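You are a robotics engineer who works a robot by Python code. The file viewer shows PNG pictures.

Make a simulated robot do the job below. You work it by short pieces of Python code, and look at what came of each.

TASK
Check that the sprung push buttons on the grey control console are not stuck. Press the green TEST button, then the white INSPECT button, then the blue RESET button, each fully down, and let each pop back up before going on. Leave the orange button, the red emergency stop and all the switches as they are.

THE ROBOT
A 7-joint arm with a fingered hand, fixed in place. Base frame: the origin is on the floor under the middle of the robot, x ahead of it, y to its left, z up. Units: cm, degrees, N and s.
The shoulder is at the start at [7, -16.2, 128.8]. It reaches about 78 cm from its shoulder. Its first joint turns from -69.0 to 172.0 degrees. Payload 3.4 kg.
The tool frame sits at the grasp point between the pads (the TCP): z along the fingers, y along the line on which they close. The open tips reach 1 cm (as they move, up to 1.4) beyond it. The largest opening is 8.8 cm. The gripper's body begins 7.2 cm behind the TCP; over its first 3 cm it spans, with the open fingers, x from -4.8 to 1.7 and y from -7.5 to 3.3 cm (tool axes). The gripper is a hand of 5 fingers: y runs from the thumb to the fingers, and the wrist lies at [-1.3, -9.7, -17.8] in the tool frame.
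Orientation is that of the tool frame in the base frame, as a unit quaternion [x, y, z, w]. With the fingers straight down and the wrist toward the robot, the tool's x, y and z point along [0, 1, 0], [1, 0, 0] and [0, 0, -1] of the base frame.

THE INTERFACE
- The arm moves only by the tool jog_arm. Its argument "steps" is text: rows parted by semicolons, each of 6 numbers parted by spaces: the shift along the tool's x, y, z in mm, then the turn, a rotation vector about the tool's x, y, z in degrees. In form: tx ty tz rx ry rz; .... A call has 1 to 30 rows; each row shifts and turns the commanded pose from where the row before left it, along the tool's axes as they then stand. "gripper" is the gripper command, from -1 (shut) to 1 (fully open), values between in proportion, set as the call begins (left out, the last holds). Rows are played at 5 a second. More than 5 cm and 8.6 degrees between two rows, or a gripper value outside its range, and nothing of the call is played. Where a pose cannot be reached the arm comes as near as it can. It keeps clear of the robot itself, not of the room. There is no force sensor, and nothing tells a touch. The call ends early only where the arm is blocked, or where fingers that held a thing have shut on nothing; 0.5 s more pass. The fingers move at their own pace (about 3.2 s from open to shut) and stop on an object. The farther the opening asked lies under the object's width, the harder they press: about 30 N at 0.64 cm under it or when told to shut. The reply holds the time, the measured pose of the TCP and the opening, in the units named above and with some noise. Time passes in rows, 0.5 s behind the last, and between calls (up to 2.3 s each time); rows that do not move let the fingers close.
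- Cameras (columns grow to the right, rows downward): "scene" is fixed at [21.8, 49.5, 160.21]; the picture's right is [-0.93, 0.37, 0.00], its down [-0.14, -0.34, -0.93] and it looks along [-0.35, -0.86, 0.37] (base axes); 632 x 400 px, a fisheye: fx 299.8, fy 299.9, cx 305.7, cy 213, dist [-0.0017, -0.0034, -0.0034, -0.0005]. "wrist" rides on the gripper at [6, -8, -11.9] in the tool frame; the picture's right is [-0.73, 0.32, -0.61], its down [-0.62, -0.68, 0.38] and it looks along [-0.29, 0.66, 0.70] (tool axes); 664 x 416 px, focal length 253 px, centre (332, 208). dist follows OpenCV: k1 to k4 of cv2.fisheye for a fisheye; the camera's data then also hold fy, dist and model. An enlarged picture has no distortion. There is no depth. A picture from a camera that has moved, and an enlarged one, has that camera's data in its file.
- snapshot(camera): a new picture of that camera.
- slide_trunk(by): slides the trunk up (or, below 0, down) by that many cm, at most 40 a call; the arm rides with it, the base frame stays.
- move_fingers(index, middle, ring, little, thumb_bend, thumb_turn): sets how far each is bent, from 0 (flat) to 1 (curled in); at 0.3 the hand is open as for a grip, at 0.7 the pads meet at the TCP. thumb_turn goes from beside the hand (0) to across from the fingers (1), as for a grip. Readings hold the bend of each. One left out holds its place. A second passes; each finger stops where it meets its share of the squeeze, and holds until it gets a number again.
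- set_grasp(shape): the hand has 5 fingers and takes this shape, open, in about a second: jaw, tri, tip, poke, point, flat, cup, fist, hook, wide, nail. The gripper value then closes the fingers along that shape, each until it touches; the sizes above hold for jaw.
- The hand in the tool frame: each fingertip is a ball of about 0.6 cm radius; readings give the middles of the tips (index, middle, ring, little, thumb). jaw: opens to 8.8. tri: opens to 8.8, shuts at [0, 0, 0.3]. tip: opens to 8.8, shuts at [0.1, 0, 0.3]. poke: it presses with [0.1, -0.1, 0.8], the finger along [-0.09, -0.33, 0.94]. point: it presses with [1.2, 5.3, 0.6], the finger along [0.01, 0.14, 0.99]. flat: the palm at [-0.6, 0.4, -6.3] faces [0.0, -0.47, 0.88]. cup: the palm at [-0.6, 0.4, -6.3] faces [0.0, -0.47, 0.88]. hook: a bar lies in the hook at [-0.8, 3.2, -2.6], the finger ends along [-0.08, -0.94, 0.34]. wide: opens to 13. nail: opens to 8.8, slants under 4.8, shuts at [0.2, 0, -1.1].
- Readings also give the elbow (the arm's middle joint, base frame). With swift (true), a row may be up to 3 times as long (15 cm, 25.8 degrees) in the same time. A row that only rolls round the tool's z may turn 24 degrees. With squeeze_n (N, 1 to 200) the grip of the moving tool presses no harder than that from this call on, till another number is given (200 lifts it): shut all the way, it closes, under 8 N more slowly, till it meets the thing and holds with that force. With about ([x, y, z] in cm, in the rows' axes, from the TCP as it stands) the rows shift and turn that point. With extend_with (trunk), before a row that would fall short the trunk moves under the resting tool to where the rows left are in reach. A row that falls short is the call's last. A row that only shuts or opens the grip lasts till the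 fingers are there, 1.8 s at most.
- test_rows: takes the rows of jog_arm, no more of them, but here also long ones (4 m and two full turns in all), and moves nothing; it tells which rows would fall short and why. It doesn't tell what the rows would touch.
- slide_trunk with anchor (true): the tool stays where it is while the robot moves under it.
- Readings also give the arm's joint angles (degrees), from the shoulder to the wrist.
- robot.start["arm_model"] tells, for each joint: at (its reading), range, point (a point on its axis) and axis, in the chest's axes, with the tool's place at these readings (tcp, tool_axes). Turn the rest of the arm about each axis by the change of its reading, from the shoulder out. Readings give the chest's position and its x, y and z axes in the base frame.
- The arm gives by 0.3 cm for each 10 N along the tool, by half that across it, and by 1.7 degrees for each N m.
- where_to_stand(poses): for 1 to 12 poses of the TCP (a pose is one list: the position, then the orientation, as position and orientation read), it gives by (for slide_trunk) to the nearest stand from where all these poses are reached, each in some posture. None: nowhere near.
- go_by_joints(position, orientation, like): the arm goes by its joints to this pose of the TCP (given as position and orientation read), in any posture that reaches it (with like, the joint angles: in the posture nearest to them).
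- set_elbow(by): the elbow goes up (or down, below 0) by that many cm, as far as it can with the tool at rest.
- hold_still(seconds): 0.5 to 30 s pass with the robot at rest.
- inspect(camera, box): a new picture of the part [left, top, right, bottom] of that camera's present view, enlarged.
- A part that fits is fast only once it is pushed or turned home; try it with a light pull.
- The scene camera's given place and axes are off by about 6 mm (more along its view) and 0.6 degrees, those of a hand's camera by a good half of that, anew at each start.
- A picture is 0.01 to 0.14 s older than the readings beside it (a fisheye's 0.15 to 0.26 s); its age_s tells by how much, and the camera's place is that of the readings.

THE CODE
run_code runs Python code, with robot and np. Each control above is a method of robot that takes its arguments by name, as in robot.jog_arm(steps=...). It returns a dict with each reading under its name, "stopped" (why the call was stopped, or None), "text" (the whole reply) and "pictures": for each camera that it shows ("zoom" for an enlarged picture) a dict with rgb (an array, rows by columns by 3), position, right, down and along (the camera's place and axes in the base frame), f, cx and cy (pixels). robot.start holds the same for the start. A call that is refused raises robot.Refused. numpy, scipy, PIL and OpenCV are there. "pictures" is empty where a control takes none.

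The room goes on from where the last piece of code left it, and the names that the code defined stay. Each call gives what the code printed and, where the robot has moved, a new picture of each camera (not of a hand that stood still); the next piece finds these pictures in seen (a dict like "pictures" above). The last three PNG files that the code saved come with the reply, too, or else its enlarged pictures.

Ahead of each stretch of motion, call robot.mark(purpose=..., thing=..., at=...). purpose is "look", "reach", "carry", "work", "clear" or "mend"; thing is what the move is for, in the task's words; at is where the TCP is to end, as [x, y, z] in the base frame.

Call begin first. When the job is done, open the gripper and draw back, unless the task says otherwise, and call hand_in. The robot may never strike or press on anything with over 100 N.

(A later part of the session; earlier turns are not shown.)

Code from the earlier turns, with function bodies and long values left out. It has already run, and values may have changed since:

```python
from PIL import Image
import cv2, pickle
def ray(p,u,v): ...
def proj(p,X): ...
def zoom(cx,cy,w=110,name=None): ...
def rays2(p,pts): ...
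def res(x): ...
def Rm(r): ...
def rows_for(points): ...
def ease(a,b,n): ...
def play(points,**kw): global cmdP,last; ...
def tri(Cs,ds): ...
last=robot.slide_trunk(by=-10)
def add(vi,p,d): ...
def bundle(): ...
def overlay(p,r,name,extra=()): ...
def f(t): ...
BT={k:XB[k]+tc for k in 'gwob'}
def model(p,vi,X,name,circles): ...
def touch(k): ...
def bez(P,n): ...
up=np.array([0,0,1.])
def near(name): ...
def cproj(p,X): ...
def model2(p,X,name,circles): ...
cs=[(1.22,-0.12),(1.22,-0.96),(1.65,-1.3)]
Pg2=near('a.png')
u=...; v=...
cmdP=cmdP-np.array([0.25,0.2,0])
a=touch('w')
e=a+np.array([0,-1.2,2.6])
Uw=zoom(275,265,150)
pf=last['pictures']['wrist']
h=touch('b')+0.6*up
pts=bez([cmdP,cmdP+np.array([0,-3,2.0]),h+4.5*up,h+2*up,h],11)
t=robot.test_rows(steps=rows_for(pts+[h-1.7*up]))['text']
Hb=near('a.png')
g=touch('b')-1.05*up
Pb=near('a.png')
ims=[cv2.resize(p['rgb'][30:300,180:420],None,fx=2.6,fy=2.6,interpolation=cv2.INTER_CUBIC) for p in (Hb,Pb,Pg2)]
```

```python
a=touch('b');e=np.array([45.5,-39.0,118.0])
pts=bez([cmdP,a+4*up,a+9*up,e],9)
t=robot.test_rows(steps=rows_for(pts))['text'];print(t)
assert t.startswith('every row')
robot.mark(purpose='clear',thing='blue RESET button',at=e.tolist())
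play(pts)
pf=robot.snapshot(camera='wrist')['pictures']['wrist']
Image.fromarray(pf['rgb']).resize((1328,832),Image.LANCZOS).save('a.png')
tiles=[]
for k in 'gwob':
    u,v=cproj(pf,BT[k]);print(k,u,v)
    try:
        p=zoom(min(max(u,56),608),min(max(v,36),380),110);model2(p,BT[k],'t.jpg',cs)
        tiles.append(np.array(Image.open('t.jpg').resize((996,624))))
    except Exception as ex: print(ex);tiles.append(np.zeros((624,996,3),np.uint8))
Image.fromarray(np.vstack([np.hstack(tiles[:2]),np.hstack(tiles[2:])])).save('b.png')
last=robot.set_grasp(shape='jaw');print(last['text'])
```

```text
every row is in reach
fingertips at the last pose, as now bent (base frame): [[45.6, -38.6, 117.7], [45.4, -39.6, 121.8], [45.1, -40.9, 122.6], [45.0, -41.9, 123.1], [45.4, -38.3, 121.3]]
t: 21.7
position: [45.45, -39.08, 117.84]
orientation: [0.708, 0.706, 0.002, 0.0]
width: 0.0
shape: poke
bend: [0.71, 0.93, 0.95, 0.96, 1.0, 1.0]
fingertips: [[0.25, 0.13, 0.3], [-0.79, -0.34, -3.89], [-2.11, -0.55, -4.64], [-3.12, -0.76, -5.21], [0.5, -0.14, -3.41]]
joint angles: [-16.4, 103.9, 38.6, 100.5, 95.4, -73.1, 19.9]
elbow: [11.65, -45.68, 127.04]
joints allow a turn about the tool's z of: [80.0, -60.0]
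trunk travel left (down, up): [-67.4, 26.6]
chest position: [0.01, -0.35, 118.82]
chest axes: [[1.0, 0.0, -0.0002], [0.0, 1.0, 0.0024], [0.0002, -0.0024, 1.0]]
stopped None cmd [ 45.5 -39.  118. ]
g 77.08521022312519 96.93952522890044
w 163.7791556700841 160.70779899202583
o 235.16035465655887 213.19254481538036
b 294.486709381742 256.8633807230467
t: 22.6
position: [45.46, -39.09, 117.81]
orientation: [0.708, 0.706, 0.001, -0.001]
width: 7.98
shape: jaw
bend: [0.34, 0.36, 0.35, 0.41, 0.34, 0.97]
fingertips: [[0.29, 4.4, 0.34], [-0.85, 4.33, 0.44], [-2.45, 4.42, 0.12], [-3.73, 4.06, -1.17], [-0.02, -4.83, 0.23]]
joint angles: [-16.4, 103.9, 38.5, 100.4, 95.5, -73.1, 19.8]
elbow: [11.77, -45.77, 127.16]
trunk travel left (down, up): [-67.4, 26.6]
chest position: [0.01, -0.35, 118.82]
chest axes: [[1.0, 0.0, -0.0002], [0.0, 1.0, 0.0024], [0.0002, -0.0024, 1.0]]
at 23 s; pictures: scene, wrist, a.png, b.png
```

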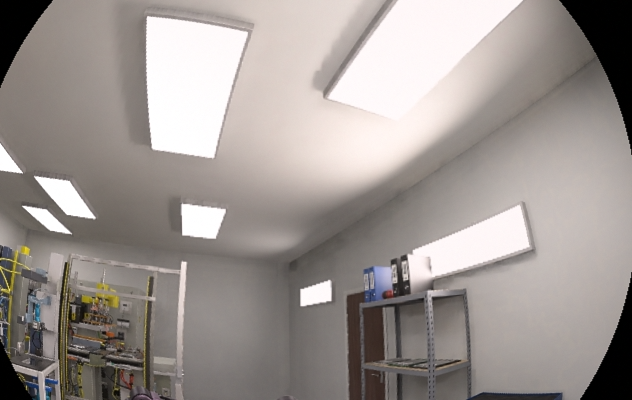

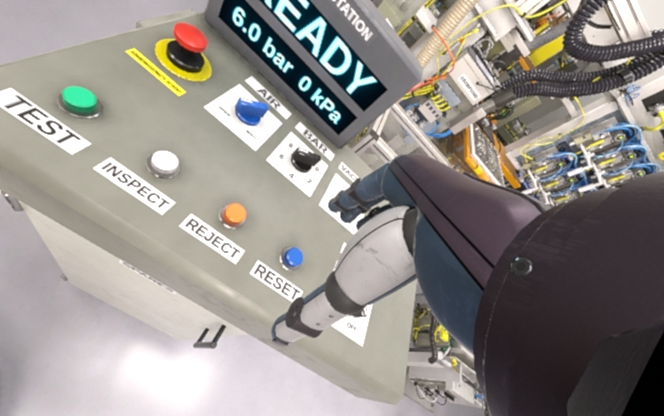

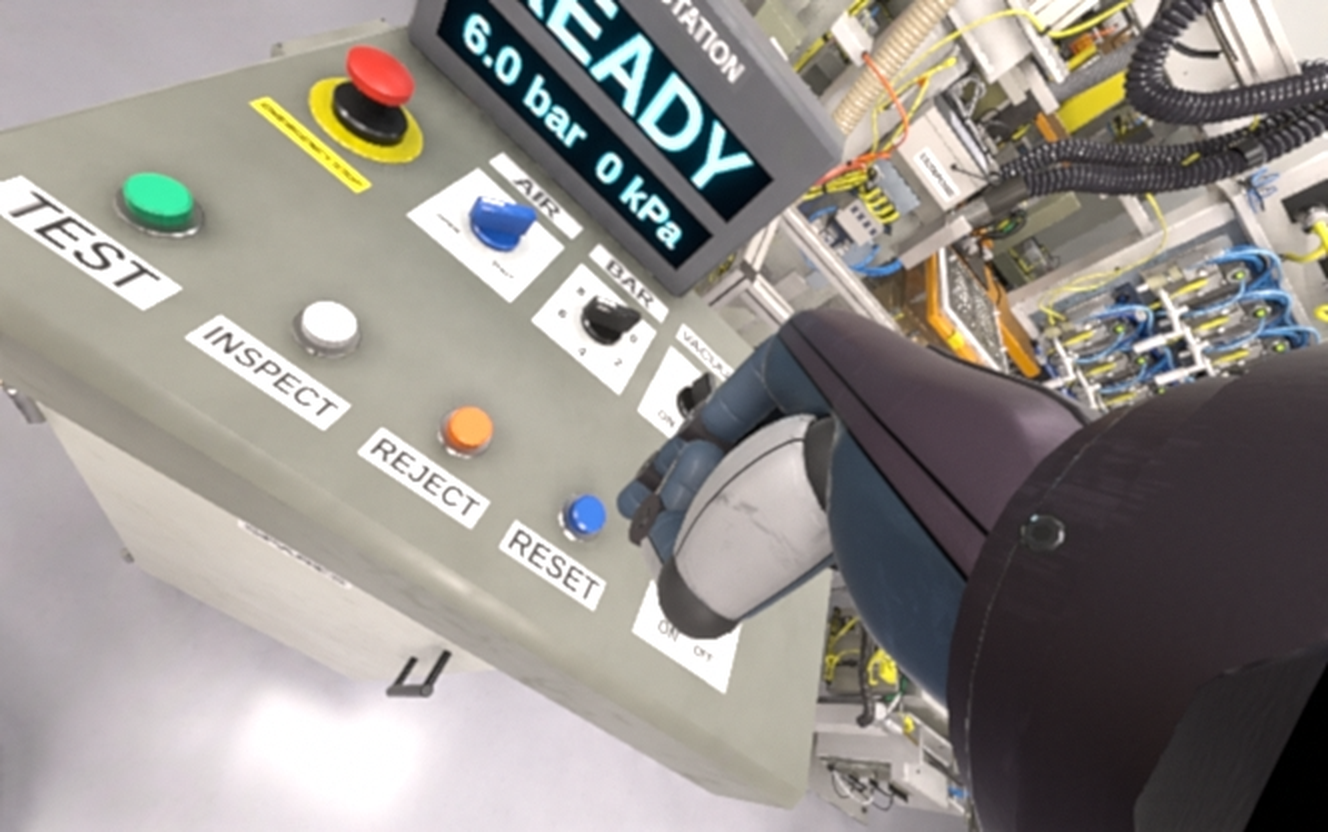

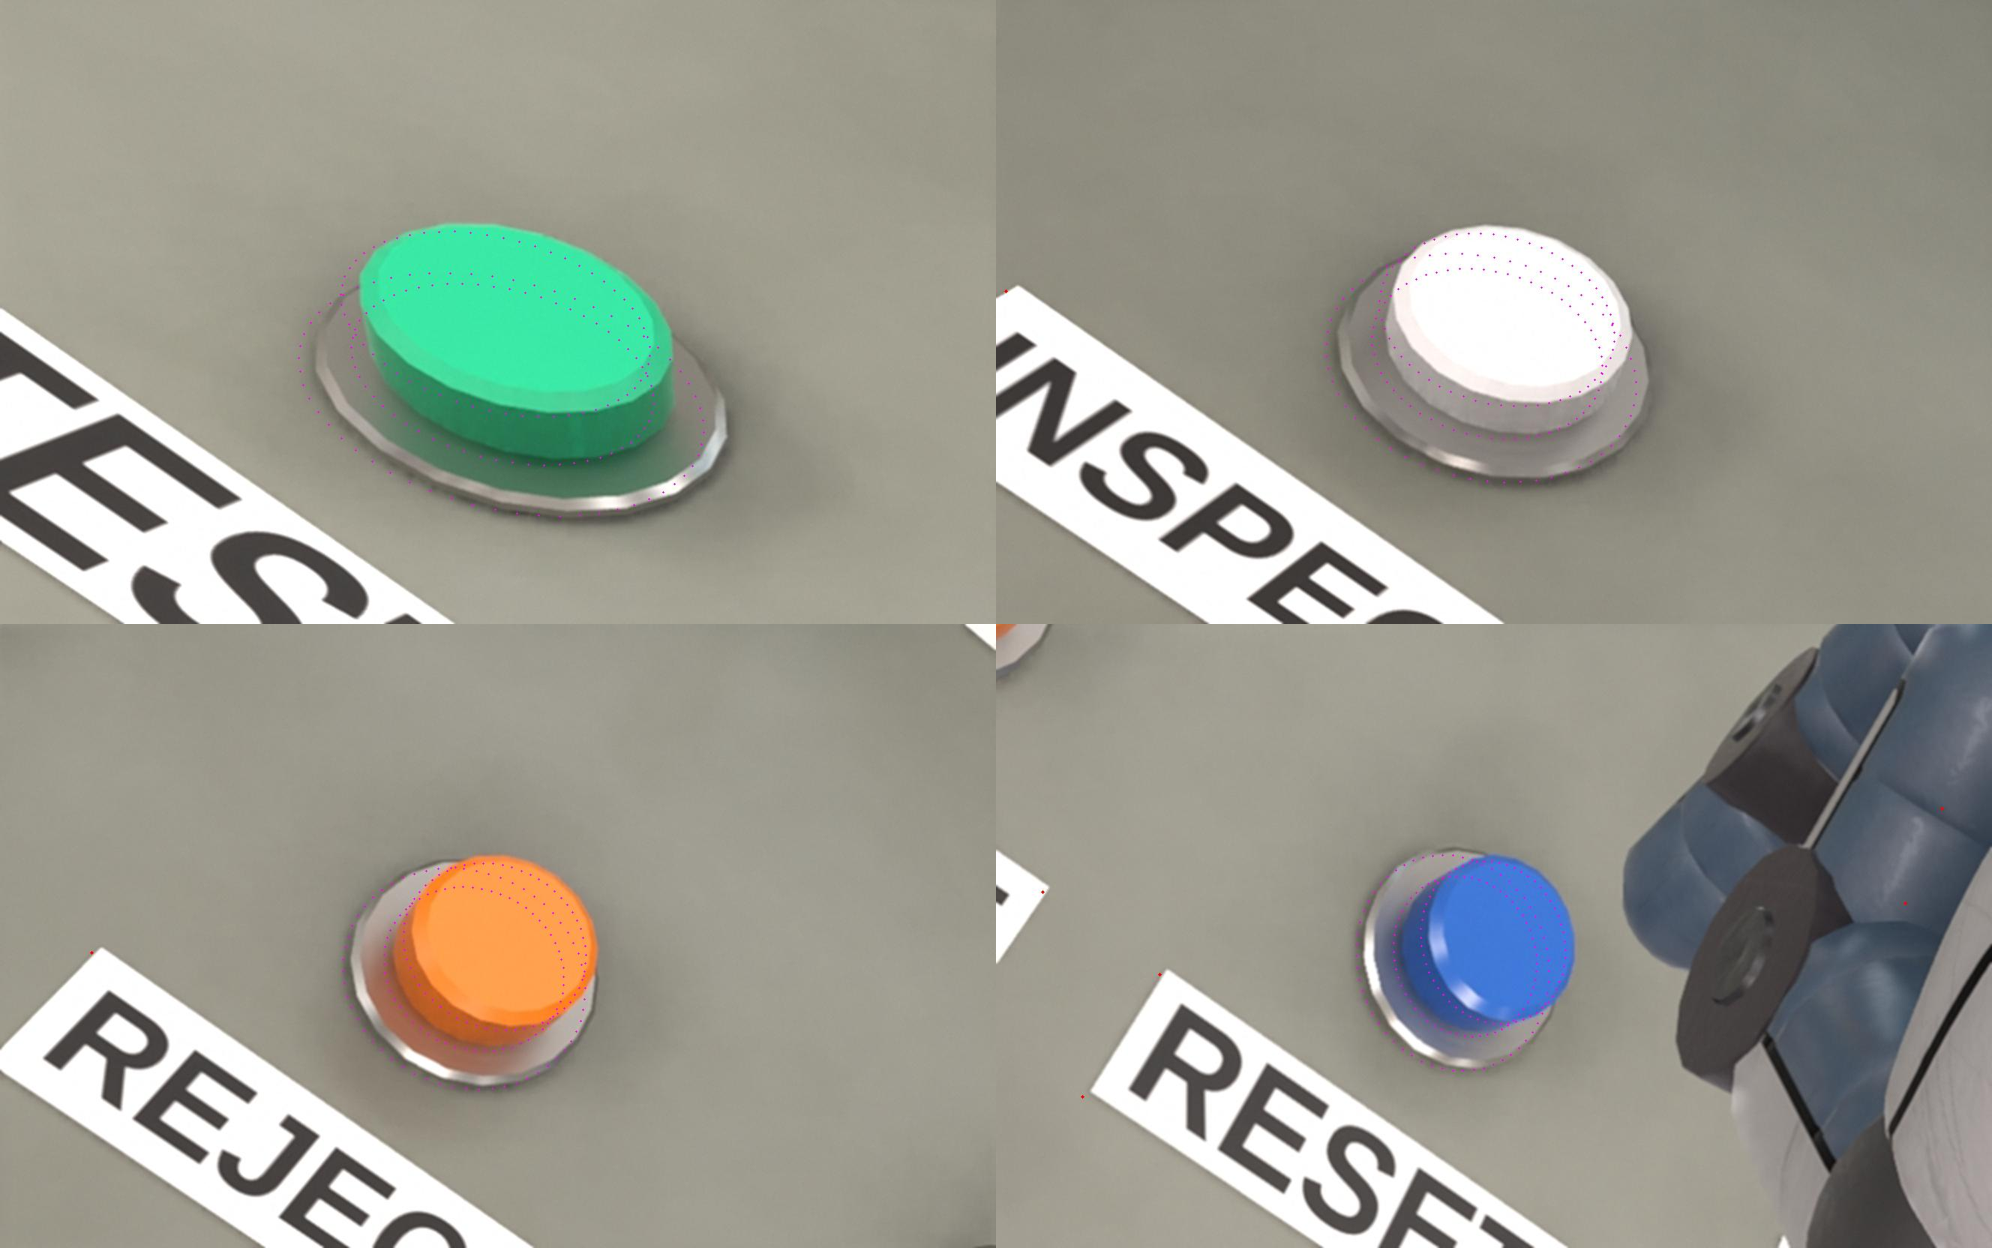

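Request:
hand_in()

```text
Handed in.
```

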